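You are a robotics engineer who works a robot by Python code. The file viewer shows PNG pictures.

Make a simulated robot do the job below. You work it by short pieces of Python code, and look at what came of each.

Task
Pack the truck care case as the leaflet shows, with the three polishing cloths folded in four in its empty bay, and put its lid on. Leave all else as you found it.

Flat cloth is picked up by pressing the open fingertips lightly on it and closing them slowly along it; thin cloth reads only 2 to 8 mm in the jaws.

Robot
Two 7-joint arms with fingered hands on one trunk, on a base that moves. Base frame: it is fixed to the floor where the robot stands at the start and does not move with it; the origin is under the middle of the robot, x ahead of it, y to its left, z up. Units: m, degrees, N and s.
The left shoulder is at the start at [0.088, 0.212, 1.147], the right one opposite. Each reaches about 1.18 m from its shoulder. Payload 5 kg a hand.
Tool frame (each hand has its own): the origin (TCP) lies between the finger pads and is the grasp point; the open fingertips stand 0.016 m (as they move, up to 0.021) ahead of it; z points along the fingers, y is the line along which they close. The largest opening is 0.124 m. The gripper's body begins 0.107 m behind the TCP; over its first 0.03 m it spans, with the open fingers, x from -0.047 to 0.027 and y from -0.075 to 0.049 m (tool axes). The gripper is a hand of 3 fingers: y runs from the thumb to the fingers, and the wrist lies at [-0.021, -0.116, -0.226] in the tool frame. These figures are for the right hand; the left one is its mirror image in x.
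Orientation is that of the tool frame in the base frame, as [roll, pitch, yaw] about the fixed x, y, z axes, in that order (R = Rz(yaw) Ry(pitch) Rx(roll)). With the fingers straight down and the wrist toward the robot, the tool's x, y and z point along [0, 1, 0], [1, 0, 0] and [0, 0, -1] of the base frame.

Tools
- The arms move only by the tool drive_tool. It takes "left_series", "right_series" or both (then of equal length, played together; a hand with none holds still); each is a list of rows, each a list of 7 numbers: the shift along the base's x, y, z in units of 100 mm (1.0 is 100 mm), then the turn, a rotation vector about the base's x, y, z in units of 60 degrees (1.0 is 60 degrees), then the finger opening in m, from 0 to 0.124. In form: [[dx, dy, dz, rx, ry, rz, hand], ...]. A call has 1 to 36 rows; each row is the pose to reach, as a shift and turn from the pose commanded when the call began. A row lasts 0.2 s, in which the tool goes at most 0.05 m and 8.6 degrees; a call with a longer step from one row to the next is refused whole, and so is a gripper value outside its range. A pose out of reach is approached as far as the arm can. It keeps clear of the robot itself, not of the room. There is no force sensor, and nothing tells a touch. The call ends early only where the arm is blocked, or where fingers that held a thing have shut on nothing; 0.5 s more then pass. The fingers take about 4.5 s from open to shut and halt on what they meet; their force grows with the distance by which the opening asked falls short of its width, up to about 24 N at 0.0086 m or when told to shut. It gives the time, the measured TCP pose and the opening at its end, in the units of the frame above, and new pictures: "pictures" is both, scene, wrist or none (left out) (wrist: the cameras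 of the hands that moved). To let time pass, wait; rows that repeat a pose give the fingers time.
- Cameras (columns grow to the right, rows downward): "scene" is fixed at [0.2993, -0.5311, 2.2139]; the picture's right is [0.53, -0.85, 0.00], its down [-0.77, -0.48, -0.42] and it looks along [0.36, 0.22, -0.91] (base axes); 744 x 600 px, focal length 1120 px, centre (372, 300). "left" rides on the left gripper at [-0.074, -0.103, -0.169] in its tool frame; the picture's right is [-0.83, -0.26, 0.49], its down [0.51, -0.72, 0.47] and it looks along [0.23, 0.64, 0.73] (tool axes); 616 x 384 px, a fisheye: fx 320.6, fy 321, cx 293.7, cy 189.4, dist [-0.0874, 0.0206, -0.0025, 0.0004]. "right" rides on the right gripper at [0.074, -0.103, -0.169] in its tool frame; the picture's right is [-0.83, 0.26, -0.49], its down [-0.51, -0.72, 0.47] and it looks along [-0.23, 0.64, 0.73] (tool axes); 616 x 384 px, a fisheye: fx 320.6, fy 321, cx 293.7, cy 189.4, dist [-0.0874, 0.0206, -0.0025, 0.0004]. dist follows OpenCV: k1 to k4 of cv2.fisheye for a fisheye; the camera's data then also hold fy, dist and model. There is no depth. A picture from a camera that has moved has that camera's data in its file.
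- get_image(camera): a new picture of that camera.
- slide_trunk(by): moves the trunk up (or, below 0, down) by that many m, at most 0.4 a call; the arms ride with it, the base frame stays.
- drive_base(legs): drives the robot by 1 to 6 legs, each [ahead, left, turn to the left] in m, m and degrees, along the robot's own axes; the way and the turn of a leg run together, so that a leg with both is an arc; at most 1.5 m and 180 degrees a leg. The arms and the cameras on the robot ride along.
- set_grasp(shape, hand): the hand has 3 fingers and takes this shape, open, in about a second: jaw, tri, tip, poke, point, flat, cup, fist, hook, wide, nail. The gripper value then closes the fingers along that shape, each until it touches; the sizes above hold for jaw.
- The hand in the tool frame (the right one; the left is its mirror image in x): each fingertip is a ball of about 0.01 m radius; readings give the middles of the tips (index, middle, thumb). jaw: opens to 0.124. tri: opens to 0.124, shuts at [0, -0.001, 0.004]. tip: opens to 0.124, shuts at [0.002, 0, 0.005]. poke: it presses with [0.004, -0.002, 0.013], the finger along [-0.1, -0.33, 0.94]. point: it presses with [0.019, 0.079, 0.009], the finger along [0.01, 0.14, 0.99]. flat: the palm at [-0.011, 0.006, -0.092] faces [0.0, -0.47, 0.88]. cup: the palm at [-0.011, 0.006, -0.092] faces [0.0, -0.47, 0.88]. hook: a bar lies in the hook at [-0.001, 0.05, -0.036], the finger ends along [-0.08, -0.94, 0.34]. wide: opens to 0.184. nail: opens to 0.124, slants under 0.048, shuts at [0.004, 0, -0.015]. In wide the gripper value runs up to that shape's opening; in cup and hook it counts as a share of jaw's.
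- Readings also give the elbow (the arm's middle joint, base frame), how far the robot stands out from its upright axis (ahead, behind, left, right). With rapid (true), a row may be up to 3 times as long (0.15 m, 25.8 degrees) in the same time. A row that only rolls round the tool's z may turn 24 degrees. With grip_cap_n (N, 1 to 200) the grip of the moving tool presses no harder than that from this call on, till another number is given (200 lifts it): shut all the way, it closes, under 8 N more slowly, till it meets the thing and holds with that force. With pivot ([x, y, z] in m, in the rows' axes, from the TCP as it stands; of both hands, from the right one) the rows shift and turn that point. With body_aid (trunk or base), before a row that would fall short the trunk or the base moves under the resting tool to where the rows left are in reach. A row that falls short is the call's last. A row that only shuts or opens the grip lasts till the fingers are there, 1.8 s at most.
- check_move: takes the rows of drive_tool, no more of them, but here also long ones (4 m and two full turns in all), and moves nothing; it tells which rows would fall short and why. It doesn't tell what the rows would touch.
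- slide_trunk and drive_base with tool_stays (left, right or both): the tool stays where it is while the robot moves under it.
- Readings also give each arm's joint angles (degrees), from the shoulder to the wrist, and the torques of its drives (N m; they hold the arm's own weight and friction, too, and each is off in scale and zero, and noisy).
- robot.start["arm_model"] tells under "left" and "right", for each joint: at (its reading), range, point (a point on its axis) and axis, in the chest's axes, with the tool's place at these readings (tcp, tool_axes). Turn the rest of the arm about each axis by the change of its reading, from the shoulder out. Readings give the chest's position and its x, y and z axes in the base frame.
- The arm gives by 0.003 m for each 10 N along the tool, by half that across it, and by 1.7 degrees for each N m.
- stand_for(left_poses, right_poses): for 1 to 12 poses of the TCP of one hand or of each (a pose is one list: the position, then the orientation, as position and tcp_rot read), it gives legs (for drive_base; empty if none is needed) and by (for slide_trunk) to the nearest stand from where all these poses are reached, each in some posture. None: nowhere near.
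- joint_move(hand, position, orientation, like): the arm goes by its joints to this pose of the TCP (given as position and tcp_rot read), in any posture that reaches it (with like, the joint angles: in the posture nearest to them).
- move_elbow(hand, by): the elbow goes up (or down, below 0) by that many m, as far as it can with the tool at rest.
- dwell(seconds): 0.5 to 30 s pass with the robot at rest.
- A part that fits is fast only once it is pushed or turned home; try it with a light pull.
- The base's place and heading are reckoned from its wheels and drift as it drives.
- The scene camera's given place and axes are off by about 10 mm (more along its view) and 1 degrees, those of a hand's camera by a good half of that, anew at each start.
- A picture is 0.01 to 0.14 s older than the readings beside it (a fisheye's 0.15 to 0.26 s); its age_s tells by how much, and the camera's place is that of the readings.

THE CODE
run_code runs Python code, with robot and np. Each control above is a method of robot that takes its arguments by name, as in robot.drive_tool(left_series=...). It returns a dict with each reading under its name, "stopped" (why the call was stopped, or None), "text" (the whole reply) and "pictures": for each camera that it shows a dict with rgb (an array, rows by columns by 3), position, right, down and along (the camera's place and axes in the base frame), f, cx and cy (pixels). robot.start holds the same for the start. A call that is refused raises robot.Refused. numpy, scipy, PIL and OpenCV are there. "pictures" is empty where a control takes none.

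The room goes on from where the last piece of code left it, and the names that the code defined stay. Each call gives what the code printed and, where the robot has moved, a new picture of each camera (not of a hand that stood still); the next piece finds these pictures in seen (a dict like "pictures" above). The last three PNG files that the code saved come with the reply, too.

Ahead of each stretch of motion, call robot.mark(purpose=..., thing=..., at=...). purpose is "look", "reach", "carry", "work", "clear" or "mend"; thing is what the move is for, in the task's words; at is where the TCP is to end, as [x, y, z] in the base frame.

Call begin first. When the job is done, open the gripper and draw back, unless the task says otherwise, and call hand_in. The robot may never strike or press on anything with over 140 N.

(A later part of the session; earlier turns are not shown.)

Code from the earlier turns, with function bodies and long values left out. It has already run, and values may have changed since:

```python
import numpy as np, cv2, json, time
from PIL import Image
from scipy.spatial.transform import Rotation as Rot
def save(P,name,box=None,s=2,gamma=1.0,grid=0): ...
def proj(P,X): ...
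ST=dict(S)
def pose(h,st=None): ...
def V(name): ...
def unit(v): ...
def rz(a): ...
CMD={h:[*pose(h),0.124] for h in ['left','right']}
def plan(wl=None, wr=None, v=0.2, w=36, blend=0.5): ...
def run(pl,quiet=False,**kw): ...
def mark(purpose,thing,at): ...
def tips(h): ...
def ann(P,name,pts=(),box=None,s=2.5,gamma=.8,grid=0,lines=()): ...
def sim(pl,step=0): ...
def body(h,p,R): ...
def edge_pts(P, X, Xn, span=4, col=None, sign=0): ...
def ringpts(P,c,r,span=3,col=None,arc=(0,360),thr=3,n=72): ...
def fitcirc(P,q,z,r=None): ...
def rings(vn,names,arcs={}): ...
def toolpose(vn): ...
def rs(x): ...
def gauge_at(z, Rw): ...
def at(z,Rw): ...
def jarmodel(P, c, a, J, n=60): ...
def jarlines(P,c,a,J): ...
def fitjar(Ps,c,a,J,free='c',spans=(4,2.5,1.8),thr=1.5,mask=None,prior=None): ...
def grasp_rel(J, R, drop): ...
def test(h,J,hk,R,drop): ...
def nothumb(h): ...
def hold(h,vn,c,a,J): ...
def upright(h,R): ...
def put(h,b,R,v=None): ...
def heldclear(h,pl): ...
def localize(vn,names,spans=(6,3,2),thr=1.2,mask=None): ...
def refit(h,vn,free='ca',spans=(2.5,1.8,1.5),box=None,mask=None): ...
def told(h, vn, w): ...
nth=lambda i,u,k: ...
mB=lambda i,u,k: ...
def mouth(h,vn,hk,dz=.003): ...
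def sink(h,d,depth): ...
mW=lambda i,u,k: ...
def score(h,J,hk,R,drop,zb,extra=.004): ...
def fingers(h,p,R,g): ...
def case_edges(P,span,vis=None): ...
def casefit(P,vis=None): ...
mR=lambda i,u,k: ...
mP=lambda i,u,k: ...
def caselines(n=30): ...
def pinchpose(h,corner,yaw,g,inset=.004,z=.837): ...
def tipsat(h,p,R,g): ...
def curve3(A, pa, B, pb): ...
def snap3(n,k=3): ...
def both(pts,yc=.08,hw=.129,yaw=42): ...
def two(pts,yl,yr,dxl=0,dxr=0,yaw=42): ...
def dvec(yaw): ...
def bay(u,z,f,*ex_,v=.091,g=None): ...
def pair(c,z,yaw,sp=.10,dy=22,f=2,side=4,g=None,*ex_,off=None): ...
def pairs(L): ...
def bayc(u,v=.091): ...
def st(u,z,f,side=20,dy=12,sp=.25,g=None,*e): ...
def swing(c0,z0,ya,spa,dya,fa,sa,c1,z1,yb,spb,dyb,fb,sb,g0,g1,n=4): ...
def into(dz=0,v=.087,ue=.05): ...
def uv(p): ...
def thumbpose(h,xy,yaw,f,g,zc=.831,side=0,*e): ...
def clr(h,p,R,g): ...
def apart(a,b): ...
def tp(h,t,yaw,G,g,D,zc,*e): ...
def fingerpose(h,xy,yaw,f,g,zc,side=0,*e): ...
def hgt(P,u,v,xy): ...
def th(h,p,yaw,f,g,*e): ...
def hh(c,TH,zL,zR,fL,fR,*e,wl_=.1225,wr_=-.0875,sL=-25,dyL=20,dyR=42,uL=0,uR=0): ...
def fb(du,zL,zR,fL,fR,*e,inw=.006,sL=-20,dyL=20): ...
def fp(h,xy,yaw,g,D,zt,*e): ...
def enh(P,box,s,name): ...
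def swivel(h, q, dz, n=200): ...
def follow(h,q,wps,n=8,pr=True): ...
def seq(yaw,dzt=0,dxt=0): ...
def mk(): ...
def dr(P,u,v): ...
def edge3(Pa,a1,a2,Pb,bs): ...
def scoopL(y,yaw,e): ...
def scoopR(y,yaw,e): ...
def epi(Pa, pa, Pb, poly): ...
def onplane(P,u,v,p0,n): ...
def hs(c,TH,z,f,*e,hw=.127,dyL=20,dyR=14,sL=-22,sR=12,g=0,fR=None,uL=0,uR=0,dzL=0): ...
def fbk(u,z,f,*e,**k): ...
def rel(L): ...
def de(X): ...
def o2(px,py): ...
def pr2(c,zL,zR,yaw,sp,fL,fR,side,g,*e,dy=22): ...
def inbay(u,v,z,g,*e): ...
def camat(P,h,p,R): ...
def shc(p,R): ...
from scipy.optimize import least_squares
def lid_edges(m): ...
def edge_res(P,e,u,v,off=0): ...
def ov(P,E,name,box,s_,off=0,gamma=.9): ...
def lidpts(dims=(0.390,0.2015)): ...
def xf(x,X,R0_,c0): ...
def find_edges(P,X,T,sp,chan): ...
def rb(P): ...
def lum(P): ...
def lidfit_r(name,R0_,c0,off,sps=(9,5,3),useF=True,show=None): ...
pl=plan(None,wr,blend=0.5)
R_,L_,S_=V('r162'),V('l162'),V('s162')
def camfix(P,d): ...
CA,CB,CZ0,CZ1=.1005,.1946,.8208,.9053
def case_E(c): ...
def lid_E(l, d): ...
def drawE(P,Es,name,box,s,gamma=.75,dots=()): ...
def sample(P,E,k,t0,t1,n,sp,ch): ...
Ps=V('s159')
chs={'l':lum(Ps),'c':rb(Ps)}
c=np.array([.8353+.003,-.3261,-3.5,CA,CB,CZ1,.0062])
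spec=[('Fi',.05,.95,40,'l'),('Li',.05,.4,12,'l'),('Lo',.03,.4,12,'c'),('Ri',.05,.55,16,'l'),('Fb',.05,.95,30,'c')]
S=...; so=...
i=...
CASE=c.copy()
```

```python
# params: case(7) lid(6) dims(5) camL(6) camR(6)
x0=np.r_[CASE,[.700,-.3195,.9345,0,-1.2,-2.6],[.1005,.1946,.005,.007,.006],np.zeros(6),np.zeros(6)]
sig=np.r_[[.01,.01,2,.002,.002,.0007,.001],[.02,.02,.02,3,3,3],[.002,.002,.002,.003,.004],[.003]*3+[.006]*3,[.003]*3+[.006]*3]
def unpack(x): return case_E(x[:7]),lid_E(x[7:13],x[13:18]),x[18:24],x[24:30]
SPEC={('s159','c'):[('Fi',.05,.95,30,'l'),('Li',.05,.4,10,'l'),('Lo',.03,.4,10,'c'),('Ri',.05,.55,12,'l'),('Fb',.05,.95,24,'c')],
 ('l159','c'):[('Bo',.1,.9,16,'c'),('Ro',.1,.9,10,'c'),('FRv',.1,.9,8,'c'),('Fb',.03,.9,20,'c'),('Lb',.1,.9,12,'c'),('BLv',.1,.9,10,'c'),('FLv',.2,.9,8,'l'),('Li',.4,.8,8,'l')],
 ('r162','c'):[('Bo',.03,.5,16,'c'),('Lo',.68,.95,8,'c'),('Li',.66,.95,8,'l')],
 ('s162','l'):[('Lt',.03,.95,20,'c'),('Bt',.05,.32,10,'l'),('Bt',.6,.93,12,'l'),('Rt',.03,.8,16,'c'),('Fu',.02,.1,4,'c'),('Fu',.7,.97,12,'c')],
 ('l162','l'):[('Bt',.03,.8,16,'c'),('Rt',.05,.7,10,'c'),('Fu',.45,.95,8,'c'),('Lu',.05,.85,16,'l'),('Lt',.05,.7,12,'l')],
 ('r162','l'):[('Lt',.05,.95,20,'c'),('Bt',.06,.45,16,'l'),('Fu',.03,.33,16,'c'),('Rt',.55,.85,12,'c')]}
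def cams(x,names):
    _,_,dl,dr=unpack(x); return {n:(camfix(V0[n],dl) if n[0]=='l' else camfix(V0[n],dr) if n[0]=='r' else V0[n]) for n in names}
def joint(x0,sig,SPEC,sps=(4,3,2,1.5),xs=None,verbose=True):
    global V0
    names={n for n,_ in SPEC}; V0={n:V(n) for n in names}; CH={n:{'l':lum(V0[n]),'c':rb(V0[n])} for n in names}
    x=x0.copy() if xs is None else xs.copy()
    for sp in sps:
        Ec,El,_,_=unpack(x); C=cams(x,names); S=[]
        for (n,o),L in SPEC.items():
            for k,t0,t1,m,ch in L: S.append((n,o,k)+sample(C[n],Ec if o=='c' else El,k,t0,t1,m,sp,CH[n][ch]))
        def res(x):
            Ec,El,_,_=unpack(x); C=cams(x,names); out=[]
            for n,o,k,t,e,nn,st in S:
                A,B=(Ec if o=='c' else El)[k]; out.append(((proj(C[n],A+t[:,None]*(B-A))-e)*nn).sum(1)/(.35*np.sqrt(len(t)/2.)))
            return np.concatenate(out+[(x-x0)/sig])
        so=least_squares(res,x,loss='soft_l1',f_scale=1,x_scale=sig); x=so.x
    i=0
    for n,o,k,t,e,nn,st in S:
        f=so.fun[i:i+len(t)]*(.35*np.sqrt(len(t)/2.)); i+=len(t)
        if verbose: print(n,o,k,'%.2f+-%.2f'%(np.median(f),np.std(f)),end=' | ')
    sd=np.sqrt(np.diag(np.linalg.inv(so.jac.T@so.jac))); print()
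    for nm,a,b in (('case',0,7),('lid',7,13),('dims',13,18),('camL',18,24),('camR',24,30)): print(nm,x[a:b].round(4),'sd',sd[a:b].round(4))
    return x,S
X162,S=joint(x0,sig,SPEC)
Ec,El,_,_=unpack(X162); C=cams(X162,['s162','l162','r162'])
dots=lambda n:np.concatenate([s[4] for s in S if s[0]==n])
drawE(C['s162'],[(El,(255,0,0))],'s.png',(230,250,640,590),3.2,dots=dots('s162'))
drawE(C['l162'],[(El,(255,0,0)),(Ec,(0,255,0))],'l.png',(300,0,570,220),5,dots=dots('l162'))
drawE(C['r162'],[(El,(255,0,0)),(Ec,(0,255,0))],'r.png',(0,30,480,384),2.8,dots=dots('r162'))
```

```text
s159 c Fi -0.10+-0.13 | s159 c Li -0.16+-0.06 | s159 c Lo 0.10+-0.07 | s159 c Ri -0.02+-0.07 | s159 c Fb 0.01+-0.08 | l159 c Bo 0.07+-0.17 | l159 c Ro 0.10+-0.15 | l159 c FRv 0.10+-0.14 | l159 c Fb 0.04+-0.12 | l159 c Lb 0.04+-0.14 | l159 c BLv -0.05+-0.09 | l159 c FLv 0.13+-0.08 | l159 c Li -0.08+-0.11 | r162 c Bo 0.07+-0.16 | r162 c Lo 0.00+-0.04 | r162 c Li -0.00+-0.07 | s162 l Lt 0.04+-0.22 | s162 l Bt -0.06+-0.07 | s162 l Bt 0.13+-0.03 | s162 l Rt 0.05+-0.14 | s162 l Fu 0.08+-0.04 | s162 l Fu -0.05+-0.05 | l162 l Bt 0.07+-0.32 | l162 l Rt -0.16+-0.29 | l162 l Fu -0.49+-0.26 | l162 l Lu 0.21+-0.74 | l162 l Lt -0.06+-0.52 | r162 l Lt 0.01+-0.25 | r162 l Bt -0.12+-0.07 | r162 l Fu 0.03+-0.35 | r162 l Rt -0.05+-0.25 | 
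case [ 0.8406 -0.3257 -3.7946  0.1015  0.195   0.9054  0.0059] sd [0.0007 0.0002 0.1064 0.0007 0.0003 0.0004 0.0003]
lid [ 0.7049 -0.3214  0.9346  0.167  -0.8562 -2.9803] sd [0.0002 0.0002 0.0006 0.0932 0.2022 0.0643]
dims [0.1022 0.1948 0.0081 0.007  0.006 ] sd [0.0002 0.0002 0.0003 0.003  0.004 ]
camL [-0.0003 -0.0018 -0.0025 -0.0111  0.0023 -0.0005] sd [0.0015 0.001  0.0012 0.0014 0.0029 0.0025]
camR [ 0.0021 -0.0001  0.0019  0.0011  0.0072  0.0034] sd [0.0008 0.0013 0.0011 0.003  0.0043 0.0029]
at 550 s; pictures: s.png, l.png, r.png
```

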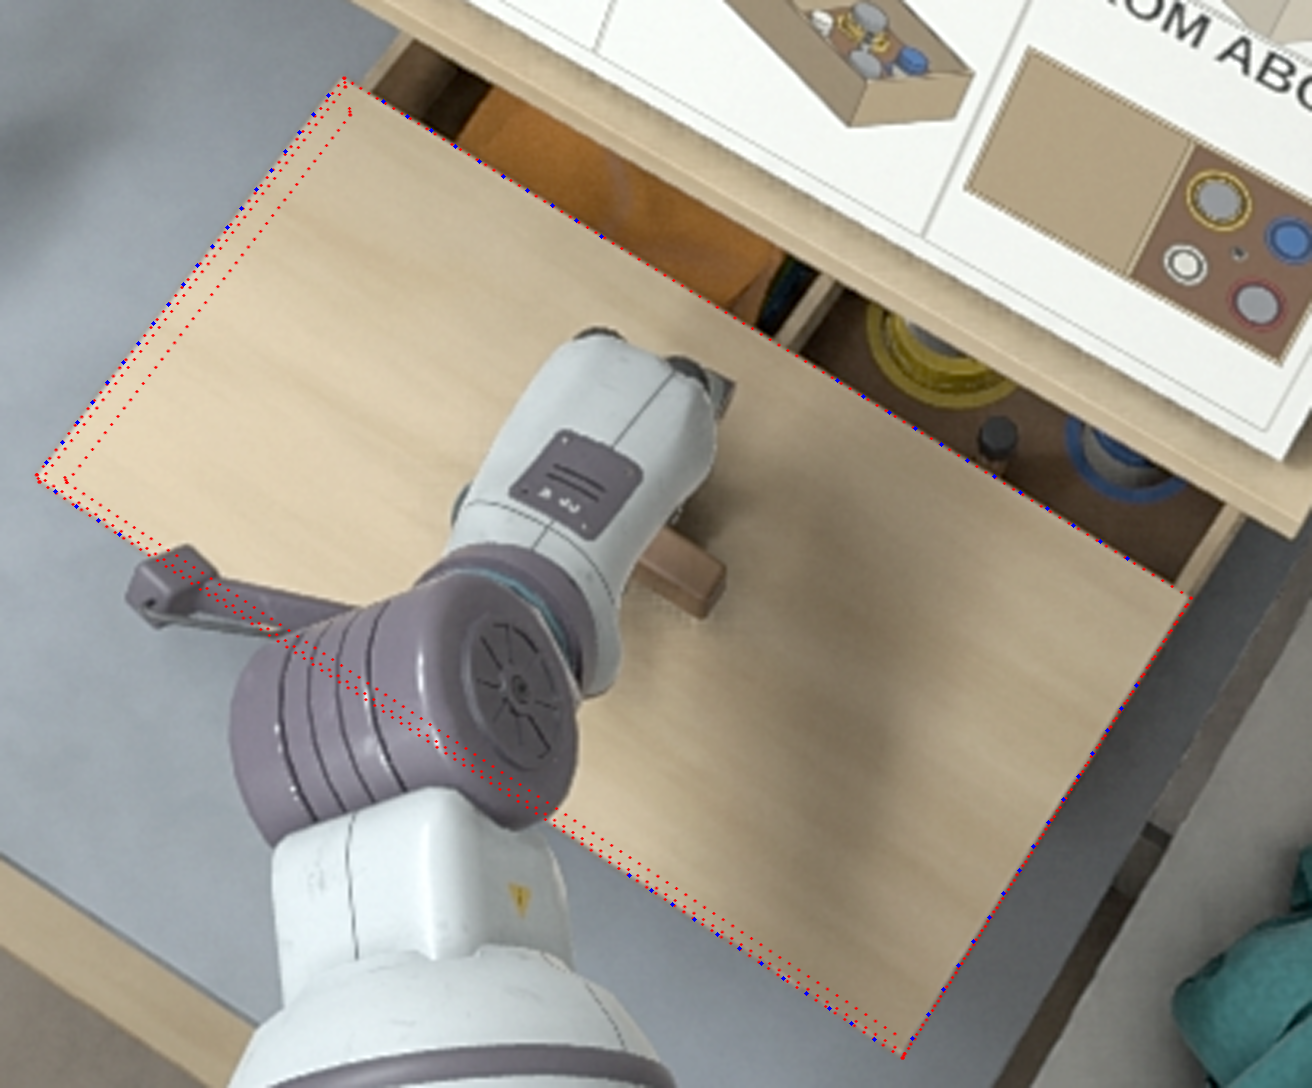

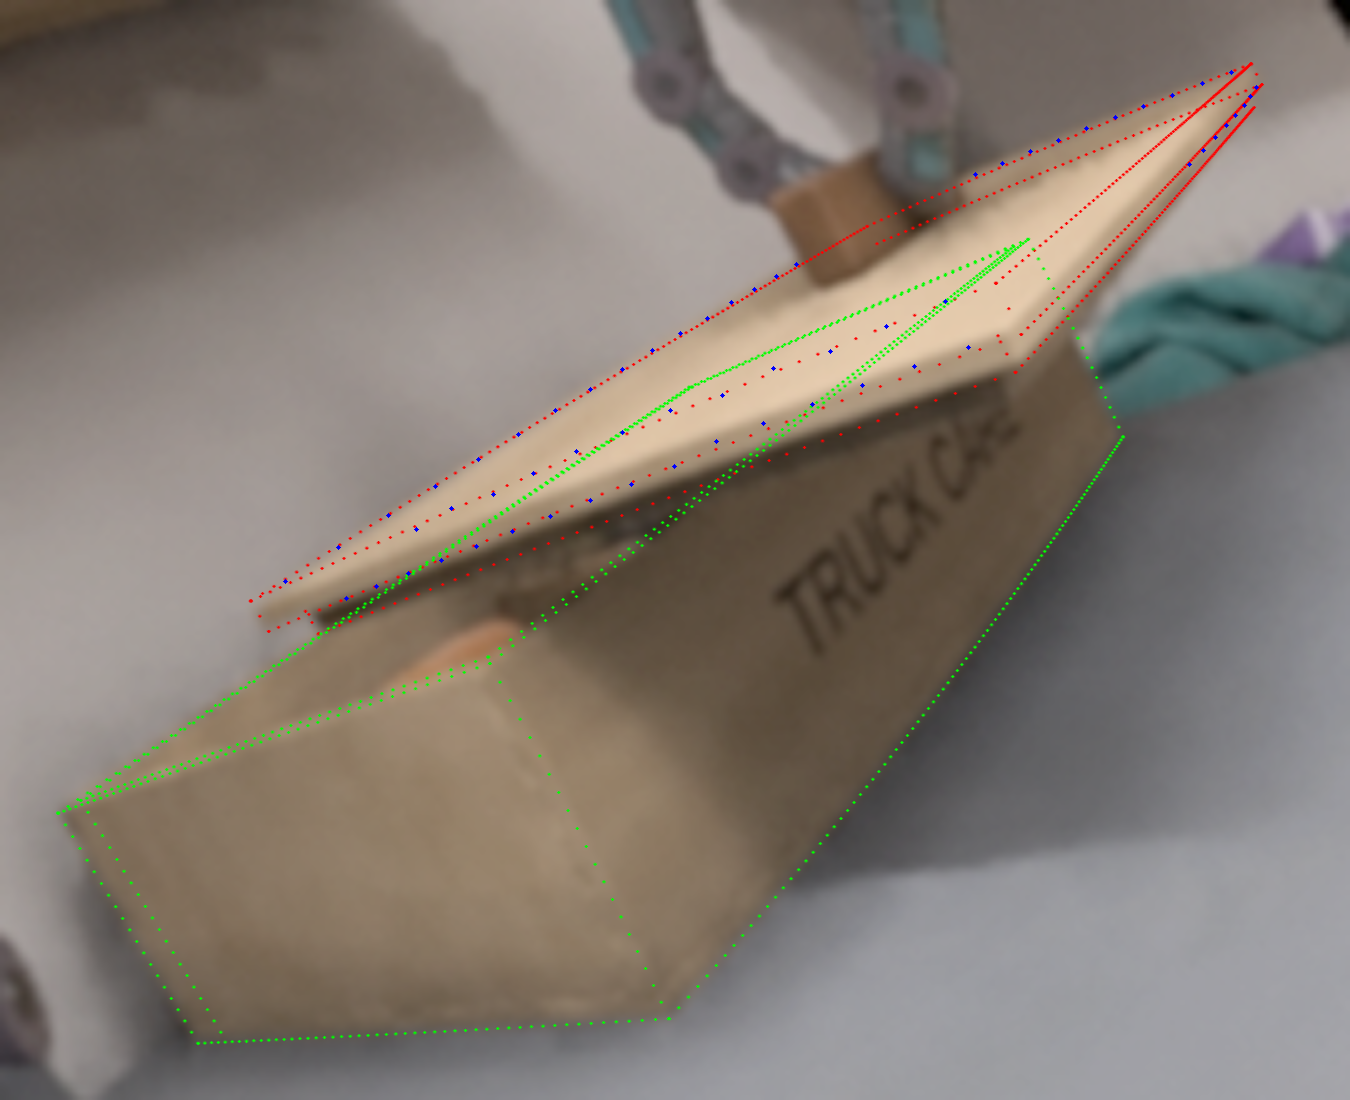

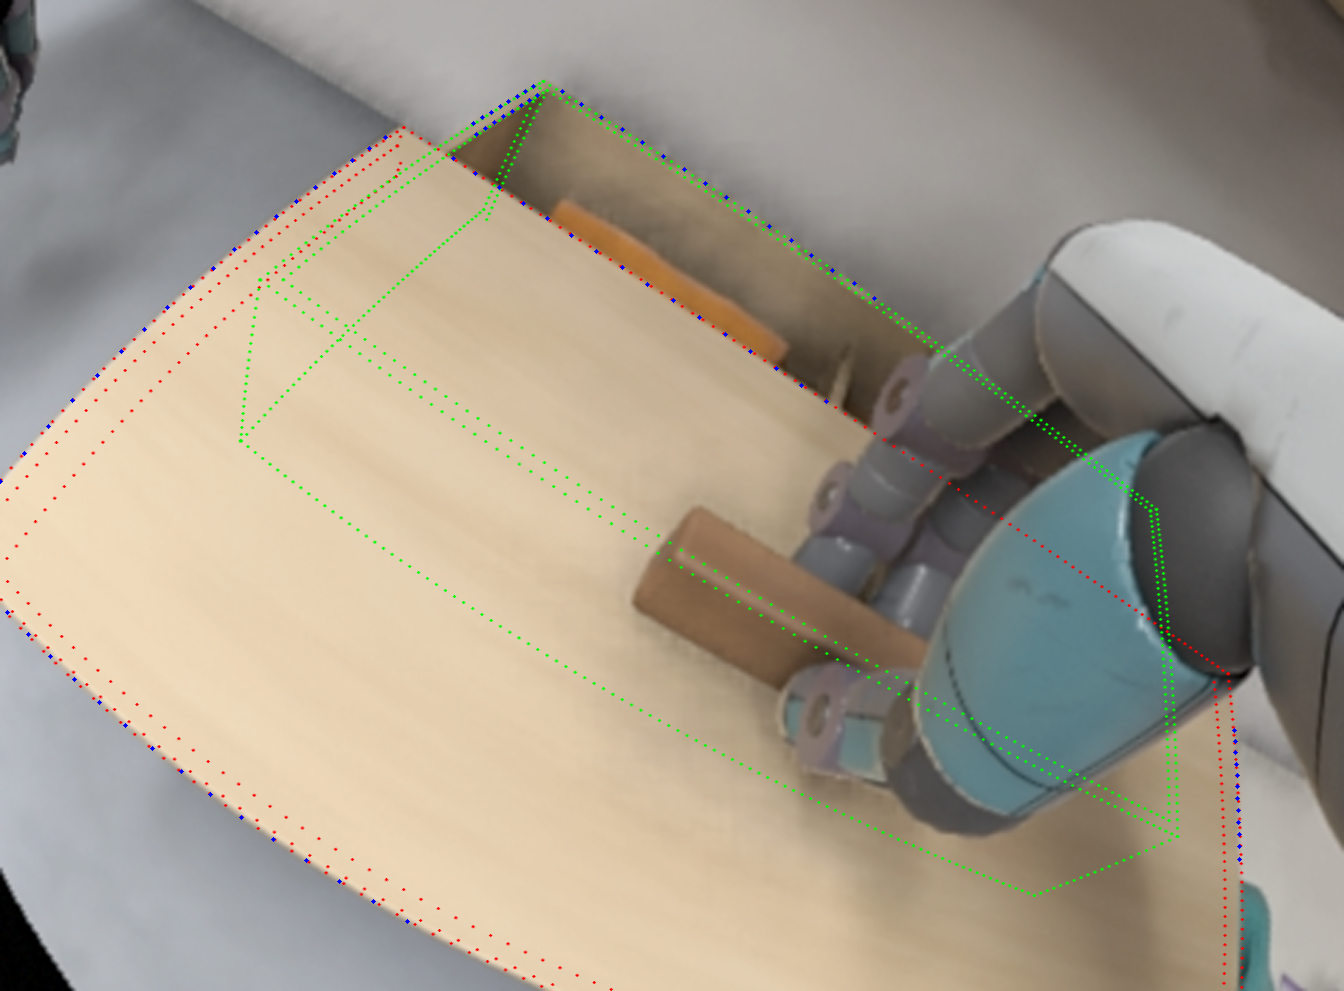

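```python
man=[('Lt',0,(500.5,66.1)),('Lu',0,(503.1,71.5)),('Lt',1,(350.9,121.1)),('Lu',1,(352.7,124.7)),('Ft',1,(549.5,12.7)),('Lp',1,(363.7,125.7))]
def resm(x):
    Ec,El,_,_=unpack(x); C=cams(x,['l162'])
    r=[(proj(C['l162'],El[k][i])-np.array(q))/.5 for k,i,q in man]
    out=[]
    Cs=cams(x,V0.keys())
    for n,o,k,t,e,nn,st in S:
        if n=='l162' and k in ('Lu','Lt','Fu'): continue
        A,B=(Ec if o=='c' else El)[k]; out.append(((proj(Cs[n],A+t[:,None]*(B-A))-e)*nn).sum(1)/(.35*np.sqrt(len(t)/2.)))
    return np.concatenate(r+out+[(x-x0)/sig])
so=least_squares(resm,X162,x_scale=sig); xs=so.x; print(xs[7:18].round(4),so.fun[:12].round(1))
SPEC[('l162','l')]=[('Bt',.03,.8,16,'c'),('Rt',.05,.7,10,'c'),('Lu',.05,.85,16,'l'),('Lt',.05,.7,12,'l'),('Fu',.03,.2,5,'l'),('Lp',.03,.5,10,'l')]
X162,S=joint(x0,sig,SPEC,sps=(2,1.5,1.5),xs=xs)
Ec,El,_,_=unpack(X162); C=cams(X162,['s162','l162','r162'])
drawE(C['l162'],[(El,(255,0,0)),(Ec,(0,255,0))],'l.png',(300,0,570,220),5,dots=dots('l162'))
```

```text
[ 0.7046 -0.321   0.9338 -0.4545 -2.117  -3.1437  0.1021  0.1953  0.0048  0.0078  0.0072] [-0.2 -1.1  0.2  0.2 -1.2 -0.  -0.6 -0.   0.8  0.7 -0.1 -0. ]
s159 c Fi -0.07+-0.11 | s159 c Li -0.07+-0.06 | s159 c Lo 0.14+-0.06 | s159 c Ri -0.02+-0.08 | s159 c Fb 0.10+-0.06 | l159 c Bo -0.00+-0.14 | l159 c Ro 0.19+-0.13 | l159 c FRv 0.01+-0.14 | l159 c Fb -0.04+-0.09 | l159 c Lb 0.04+-0.14 | l159 c BLv -0.02+-0.10 | l159 c FLv 0.04+-0.06 | l159 c Li -0.22+-0.11 | r162 c Bo 0.02+-0.20 | r162 c Lo -0.06+-0.04 | r162 c Li -0.01+-0.03 | s162 l Lt -0.02+-0.10 | s162 l Bt -0.08+-0.09 | s162 l Bt -0.05+-0.04 | s162 l Rt -0.03+-0.08 | s162 l Fu 0.01+-0.05 | s162 l Fu 0.05+-0.05 | l162 l Bt 0.10+-0.19 | l162 l Rt -0.10+-0.04 | l162 l Lu 0.04+-0.08 | l162 l Lt 0.08+-0.06 | l162 l Fu 0.03+-0.03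 | l162 l Lp 0.08+-0.38 | r162 l Lt -0.02+-0.21 | r162 l Bt 0.06+-0.07 | r162 l Fu -0.08+-0.13 | r162 l Rt 0.08+-0.05 | 
case [ 0.8408 -0.3258 -3.7696  0.1019  0.195   0.9056  0.0059] sd [0.0007 0.0002 0.102  0.0007 0.0003 0.0004 0.0003]
lid [ 0.7049 -0.3207  0.9329 -0.5311 -2.1492 -3.1671] sd [0.0002 0.0002 0.0006 0.0948 0.1898 0.0617]
dims [0.1021 0.1956 0.0051 0.007  0.0059] sd [0.0002 0.0002 0.0003 0.003  0.0007]
camL [-0.002  -0.0015 -0.0016 -0.0095  0.0017  0.0009] sd [0.0012 0.001  0.0012 0.0014 0.0027 0.0023]
camR [ 0.0018  0.0004  0.0005 -0.0064  0.0031  0.0073] sd [0.0007 0.0013 0.001  0.0032 0.0038 0.0028]
at 550 s; pictures: l.png
```

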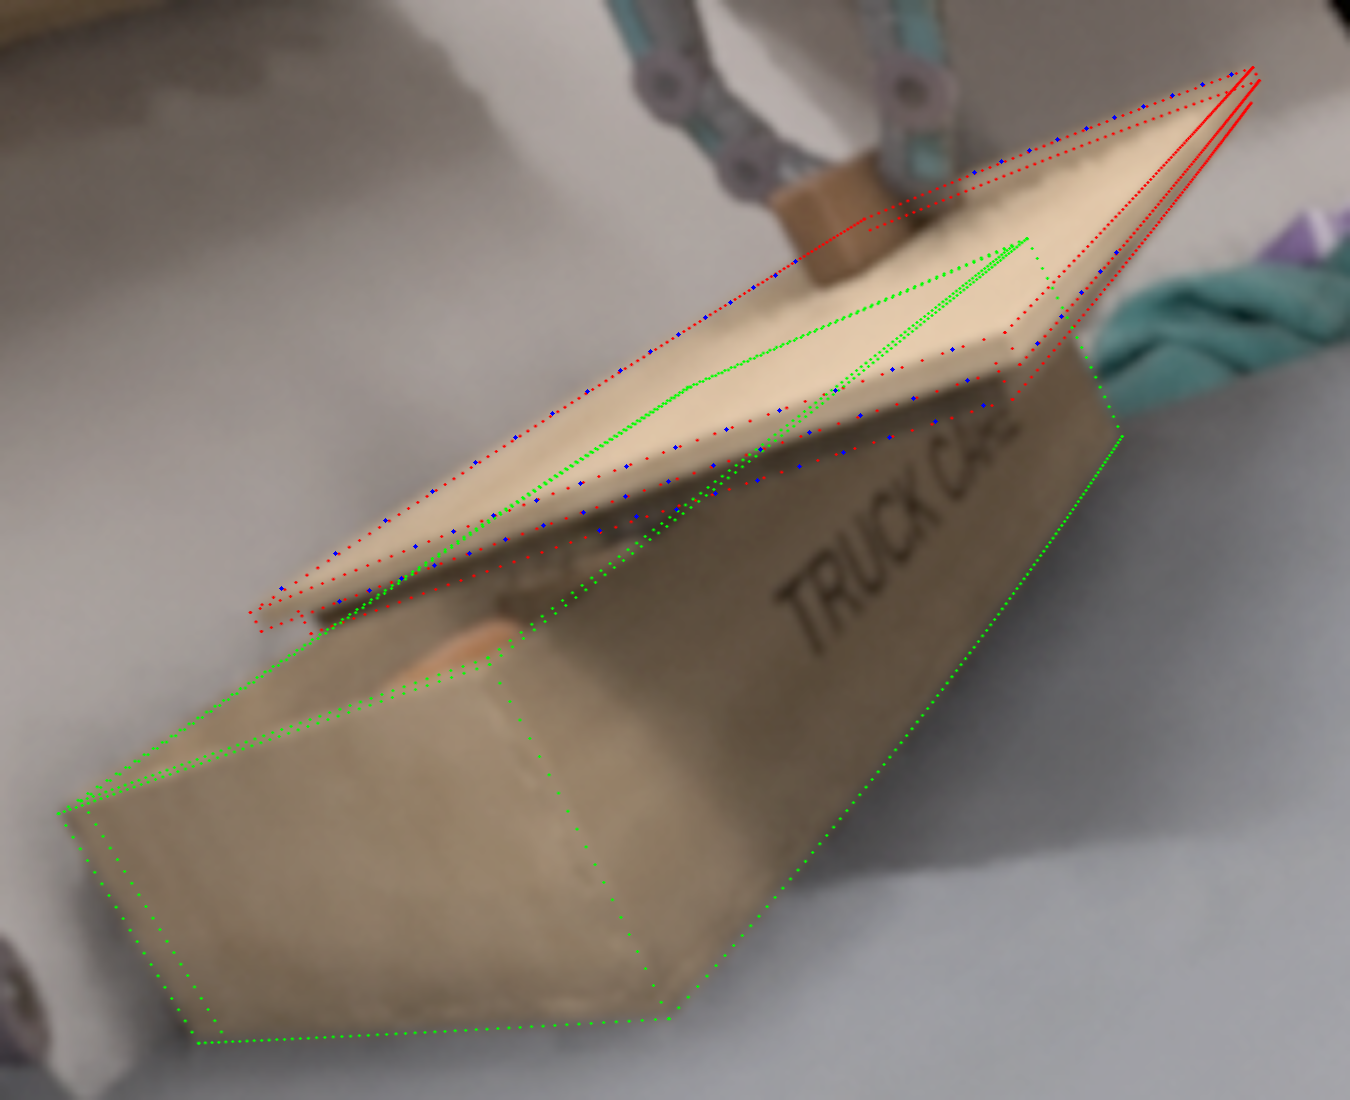

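```python
pT,RT=pose('right'); pC,RC,_=CMD['right']
lid=X162[7:13]; Rlid=Rot.from_euler('xyz',lid[3:],degrees=True).as_matrix()
def tcp_for(c,rpy,lid=lid,pT=pT,RT=RT):
    Rlid=Rot.from_euler('xyz',lid[3:],degrees=True).as_matrix()
    D=Rot.from_euler('xyz',rpy,degrees=True).as_matrix()@Rlid.T
    off=np.array([.002,.0075,.0005])
    return np.array(c)-D@(lid[:3]-(pT+off))-off, D@RT
for pit,z in ((-1.3,.924),(-1.3,.918),(-1,.913),(0,.9107),(0,.90)):
    p,R=tcp_for([.8408,-.3258,z],[0,pit,-3.77]); print(pit,z,p.round(4),'f %.2f'%np.degrees(np.arcsin(R[2,1])),'shc %.4f'%shc(p,R))
B,rad=body('right',pT,RT); Ps=V('s162')
save(Ps,'s.png',(250,330,500,600),4,.9); im=np.array(Image.open('s.png'))
for b,r_ in zip(B+[.002,.0075,0],rad):
    u=(proj(Ps,b)-[250,330]+.5)*4; rr=r_/((b-Ps['position'])@np.array(Ps['along']))*Ps['f']*4
    cv2.circle(im,(int(u[0]),int(u[1])),int(rr),(255,0,0),1)
Image.fromarray(im).save('s.png')
```

```text
-1.3 0.924 [ 0.8356 -0.3322  0.9465] f 9.56 shc 0.0084
-1.3 0.918 [ 0.8356 -0.3322  0.9405] f 9.56 shc 0.0099
-1 0.913 [ 0.8358 -0.3322  0.9355] f 9.26 shc 0.0101
0 0.9107 [ 0.8362 -0.3322  0.9333] f 8.27 shc 0.0063
0 0.9 [ 0.8362 -0.3322  0.9226] f 8.27 shc 0.0110
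at 550 s; pictures: s.png
```

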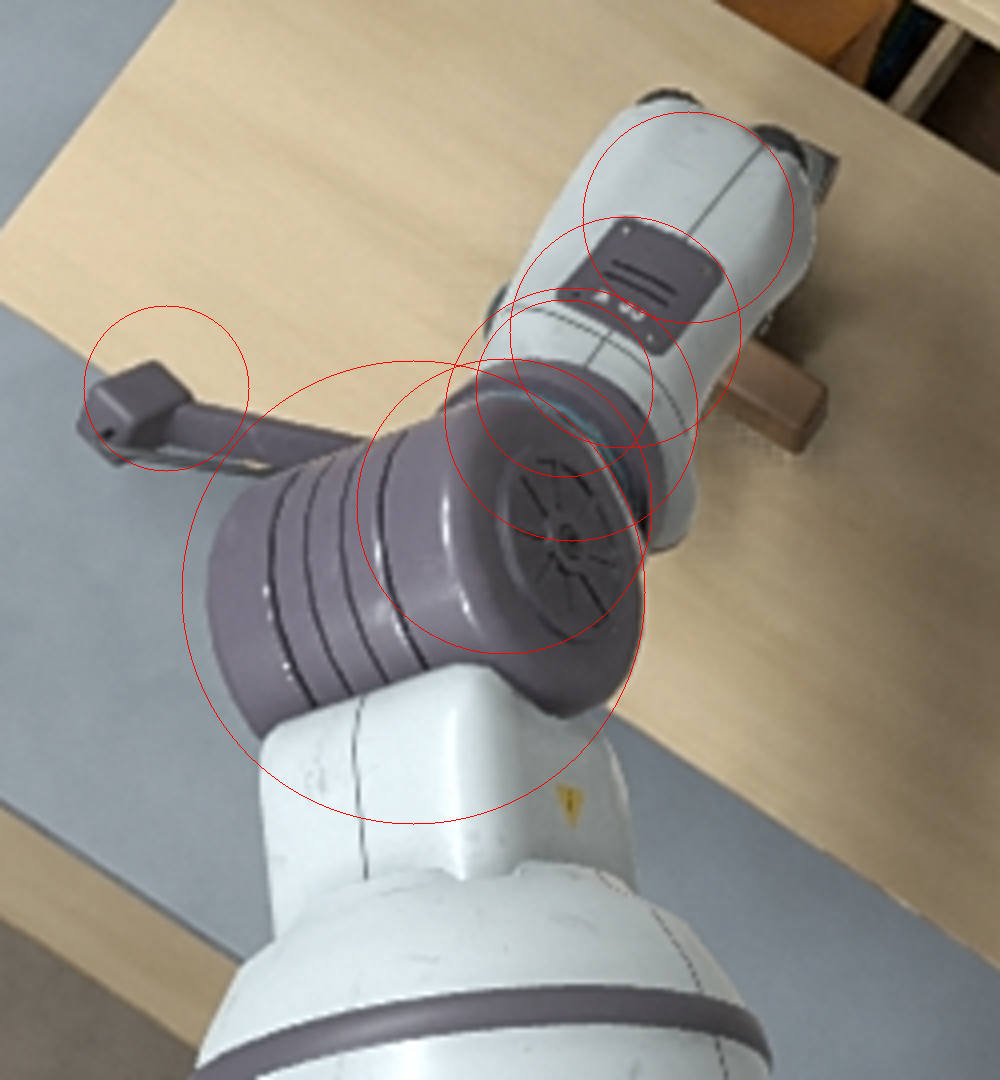

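```python
ph,Rh=tcp_for([.8408,-.3258,.9248],[0,-1.75,-3.77]); print(ph,shc(ph,Rh))
pm=ph+np.array([-.07,.004,.004])
pl=plan(None,[(pm,Rh,0,.08),(ph+[-.015,.001,.0005],Rh,0,.06),(ph,Rh,0,.03)],blend=.4); sim(pl,4)
mark('carry','lid',ph+[0,0,-.014])
try: r=run(pl)
except Exception as e: print('ERR',e)
print(tips('right'),ST['right_grip_width'])
R_,L_,S_=snap3(163,8)
save(R_,'r.png',None,2); save(S_,'s.png',(280,200,680,560),3); save(L_,'l.png',(300,0,570,220),5,.7,20)
```

```text
[ 0.8355 -0.3322  0.9473] 0.010254831728816742
right 0 [ 0.704 -0.327  0.955] [129.  64. -98. 102.  57. -53.  51.] elbow [ 0.17 -0.58  1.17] wrist [ 0.548 -0.342  1.156] shelf 0.097 case 0.110 fing 0.041
right 4 [ 0.759 -0.328  0.952] [129.  59. -98.  92.  60. -51.  48.] elbow [ 0.21 -0.55  1.17] wrist [ 0.605 -0.343  1.153] shelf 0.069 case 0.106 fing 0.031
right 8 [ 0.806 -0.33   0.949] [128.  54. -98.  83.  63. -48.  43.] elbow [ 0.25 -0.53  1.17] wrist [ 0.652 -0.346  1.151] shelf 0.036 case 0.101 fing 0.055
right 12 [ 0.834 -0.332  0.947] [127.  50. -97.  77.  65. -47.  40.] elbow [ 0.27 -0.51  1.17] wrist [ 0.68  -0.347  1.149] shelf 0.012 case 0.105 fing 0.054
right 13 [ 0.835 -0.332  0.947] [127.  50. -97.  76.  66. -47.  40.] elbow [ 0.27 -0.51  1.17] wrist [ 0.681 -0.348  1.149] shelf 0.010 case 0.105 fing 0.054
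right 14 rows; clear shelf 0.010 case 0.101 fingers-case 0.031 table 0.183; ik err 0.0002; max dq 3 [127.  50. -97.  76.  66. -47.  40.]
 hands apart: min 0.282 at row 11, end 0.282
t 553.2 chest [-0.0801, 0.0502, 1.1632]
right pos [ 0.8346 -0.3324  0.9473] dev mm [-0.9 -0.2 -0. ] deg [ 0.2  0.1 -0. ] grip 0.0176 q [127.5, 50.2, -98.0, 76.3, 66.0, -46.6, 40.0] elbow [0.2679, -0.5071, 1.175] tau [53.88, -2.11, 27.29, -3.5, -0.77, 2.41, -0.17]
[[ 0.8525 -0.3214  0.9463]
 [ 0.851  -0.3448  0.946 ]
 [ 0.8191 -0.3313  0.9428]] 0.0176
at 553 s; pictures: scene, right, r.png, s.png, l.png
```

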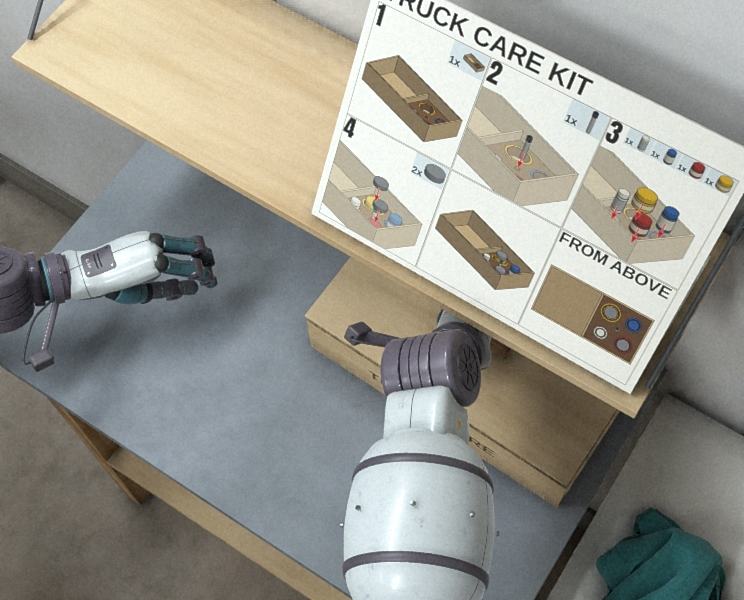

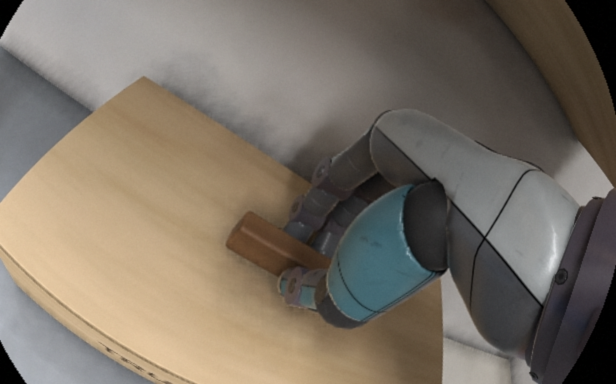

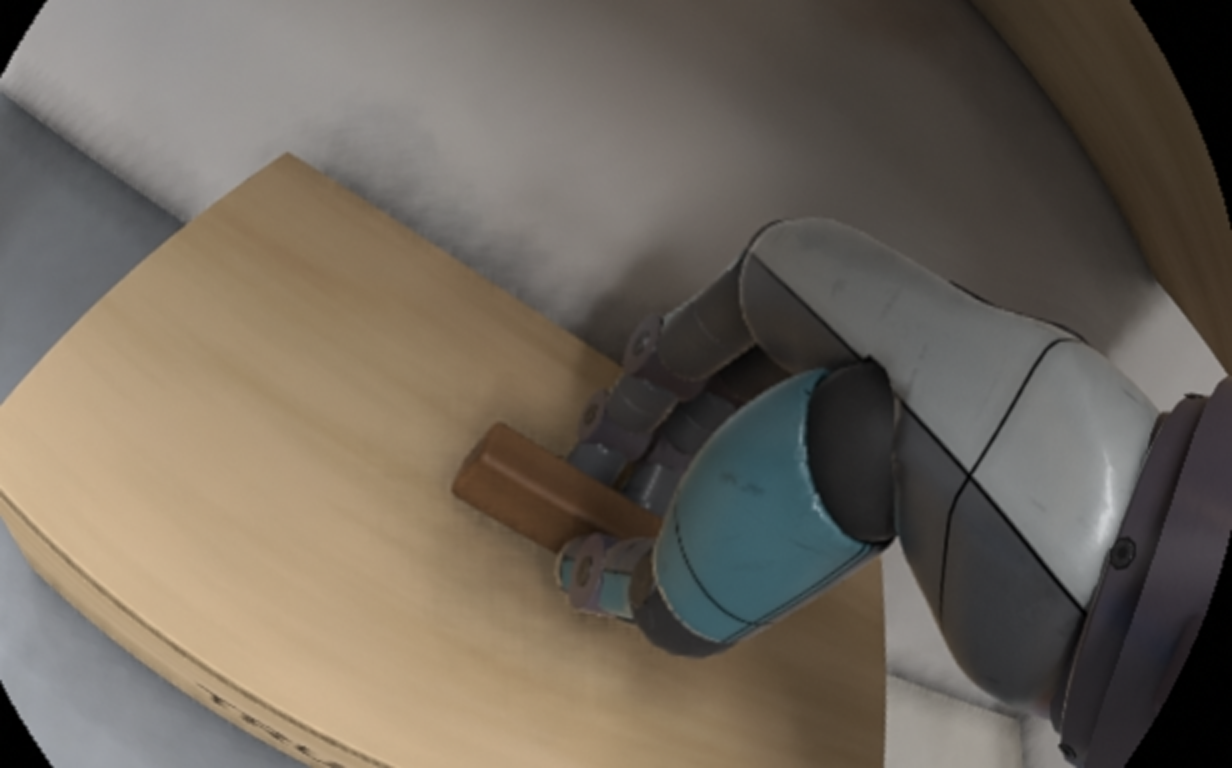

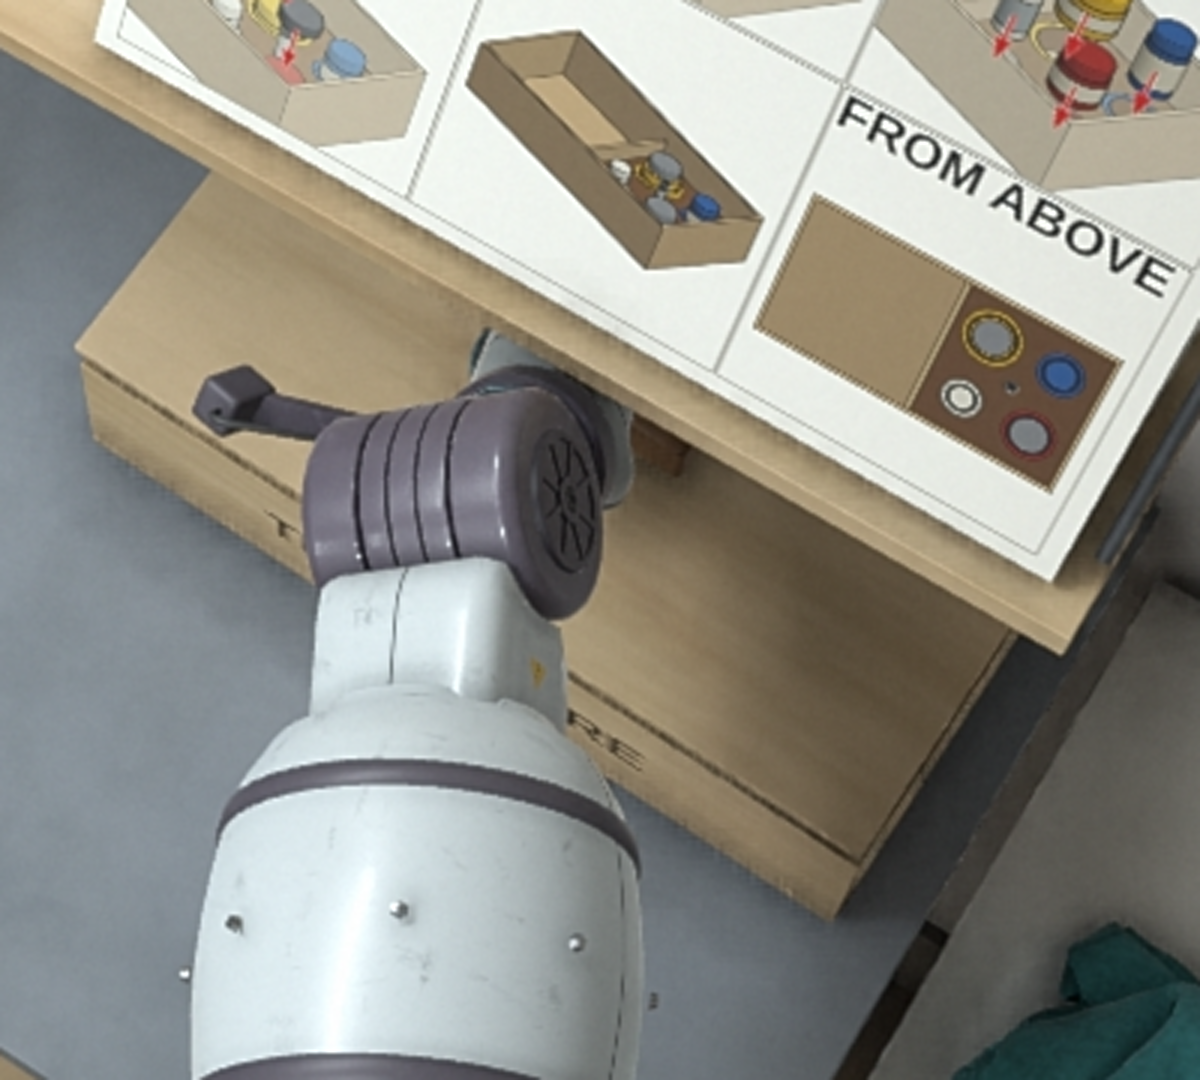

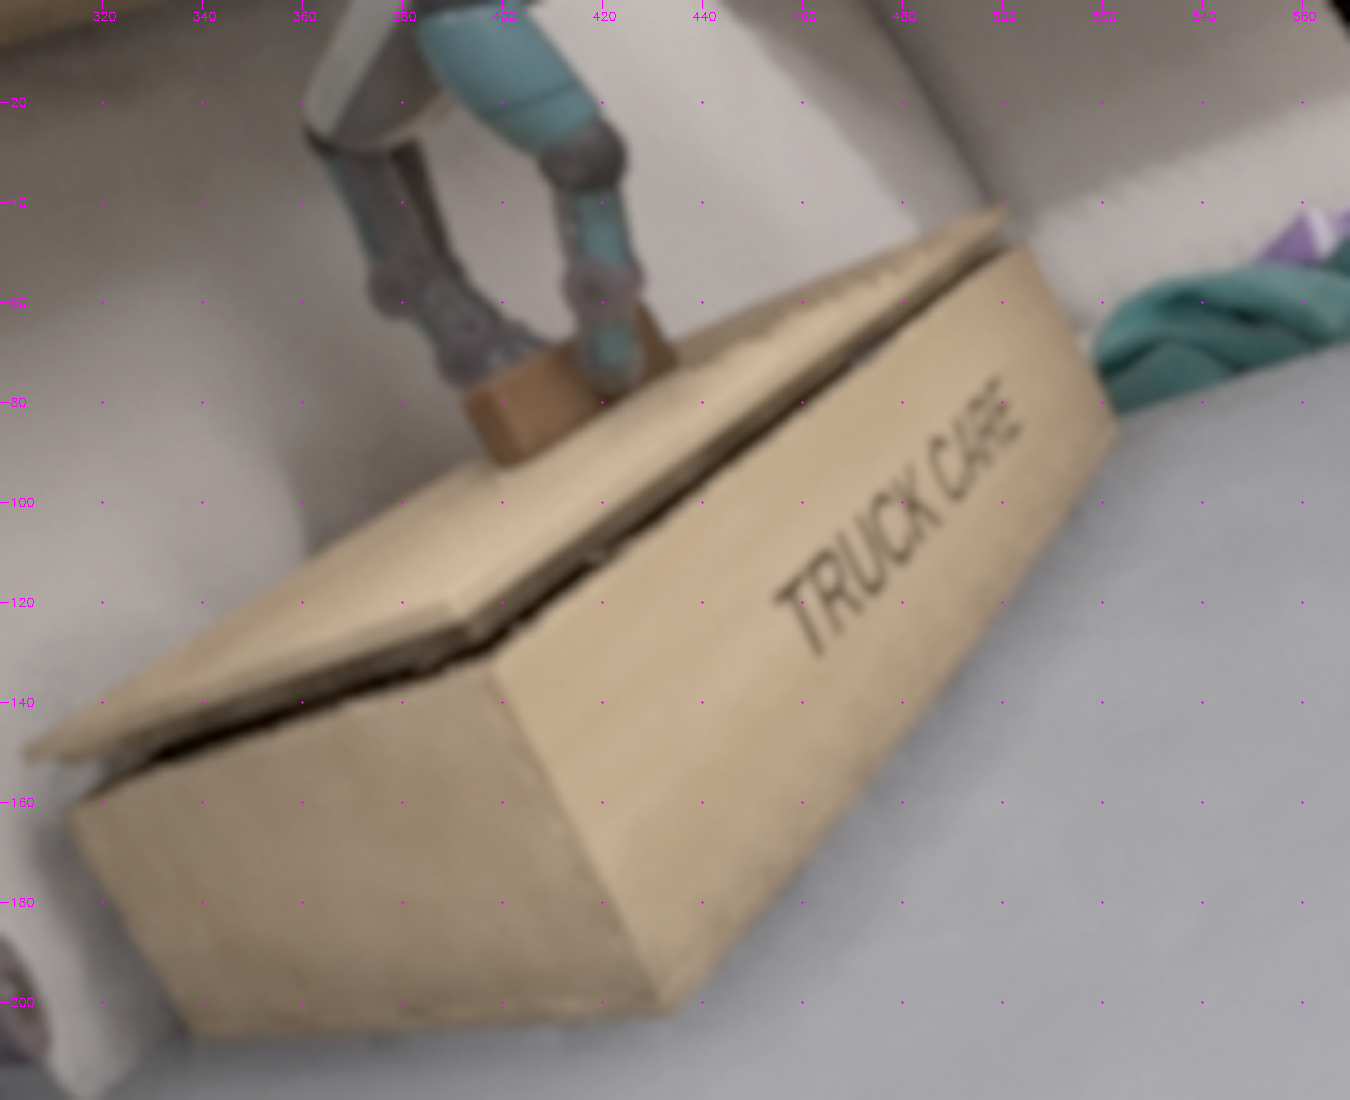

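```python
def lidnow(n,guess,sps=(2,1.5,1.5),extra=True):
    x0_=X162.copy(); x0_[7:13]=guess; x0_[24:30]=X162[24:30]
    sg=np.r_[[.0005,.0005,.1,1e-5,1e-5,1e-5,1e-5],[.01,.01,.01,2,2,2],[1e-5]*5,[2e-5]*6,[.002]*3+[.005]*3]
    SP={('s%d'%n,'l'):[('Lt',.03,.38,12,'c'),('Fu',.01,.24,12,'l'),('Fu',.67,.97,12,'l'),('Ru',.05,.55,12,'l')],
        ('s%d'%n,'c'):[('Fb',.02,.25,10,'c'),('Fb',.68,.97,10,'c')],
        ('l%d'%n,'c'):[('FRv',.1,.9,8,'c'),('Fb',.03,.9,20,'c'),('Lb',.1,.9,12,'c'),('BLv',.1,.9,10,'c'),('FLv',.2,.9,8,'l')],
        ('l%d'%n,'l'):[('Bt',.03,.45,12,'c'),('Rt',.05,.8,10,'c'),('Lu',.05,.8,16,'l'),('Fu',.03,.6,12,'l')],
        ('r%d'%n,'l'):[('Lt',.05,.95,20,'c'),('Bt',.03,.42,16,'c'),('Fu',.03,.33,16,'l'),('Rt',.55,.85,12,'c')],
        ('r%d'%n,'c'):[('Fb',.03,.33,12,'c')]}
    x,S_=joint(x0_,sg,SP,sps=sps); Ec,El,_,_=unpack(x); C=cams(x,['s%d'%n,'l%d'%n,'r%d'%n])
    dt=lambda m:np.concatenate([s[4] for s in S_ if s[0]==m])
    drawE(C['s%d'%n],[(El,(255,0,0)),(Ec,(0,255,0))],'s.png',(290,230,640,520),4,dots=dt('s%d'%n))
    drawE(C['l%d'%n],[(El,(255,0,0)),(Ec,(0,255,0))],'l.png',(290,20,540,220),5.4,dots=dt('l%d'%n))
    drawE(C['r%d'%n],[(El,(255,0,0)),(Ec,(0,255,0))],'r.png',(0,30,480,384),2.8,dots=dt('r%d'%n))
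    return x
X163=lidnow(163,[.840,-.326,.9245,.1,-1.75,-3.77],sps=(2.5,1.5,1.5))
```

```text
s163 l Lt -0.10+-0.15 | s163 l Fu -0.12+-0.26 | s163 l Fu -0.22+-0.44 | s163 l Ru 0.22+-0.51 | s163 c Fb 0.01+-0.04 | s163 c Fb 0.07+-0.20 | l163 c FRv 0.00+-0.19 | l163 c Fb 0.06+-0.10 | l163 c Lb -0.19+-0.07 | l163 c BLv -0.00+-0.07 | l163 c FLv 0.11+-0.06 | l163 l Bt -0.01+-0.13 | l163 l Rt 0.12+-0.19 | l163 l Lu -0.06+-0.12 | l163 l Fu 0.06+-0.07 | r163 l Lt 0.05+-0.17 | r163 l Bt 0.00+-0.15 | r163 l Fu 0.06+-0.21 | r163 l Rt 0.02+-0.07 | r163 c Fb -0.15+-0.18 | 
case [ 0.841  -0.3259 -3.7552  0.1019  0.195   0.9056  0.0059] sd [0.0002 0.0003 0.0536 0.     0.     0.     0.    ]
lid [ 0.8396 -0.325   0.9243  0.0386 -1.998  -4.373 ] sd [0.0002 0.0003 0.0002 0.08   0.1257 0.0929]
dims [0.1021 0.1956 0.0051 0.007  0.0059] sd [0. 0. 0. 0. 0.]
camL [-0.002  -0.0015 -0.0016 -0.0095  0.0017  0.0009] sd [0. 0. 0. 0. 0. 0.]
camR [ 0.0018  0.0013  0.0002 -0.0044  0.0002  0.0031] sd [0.0007 0.001  0.0007 0.0025 0.0029 0.0029]
at 553 s; pictures: s.png, l.png, r.png
```

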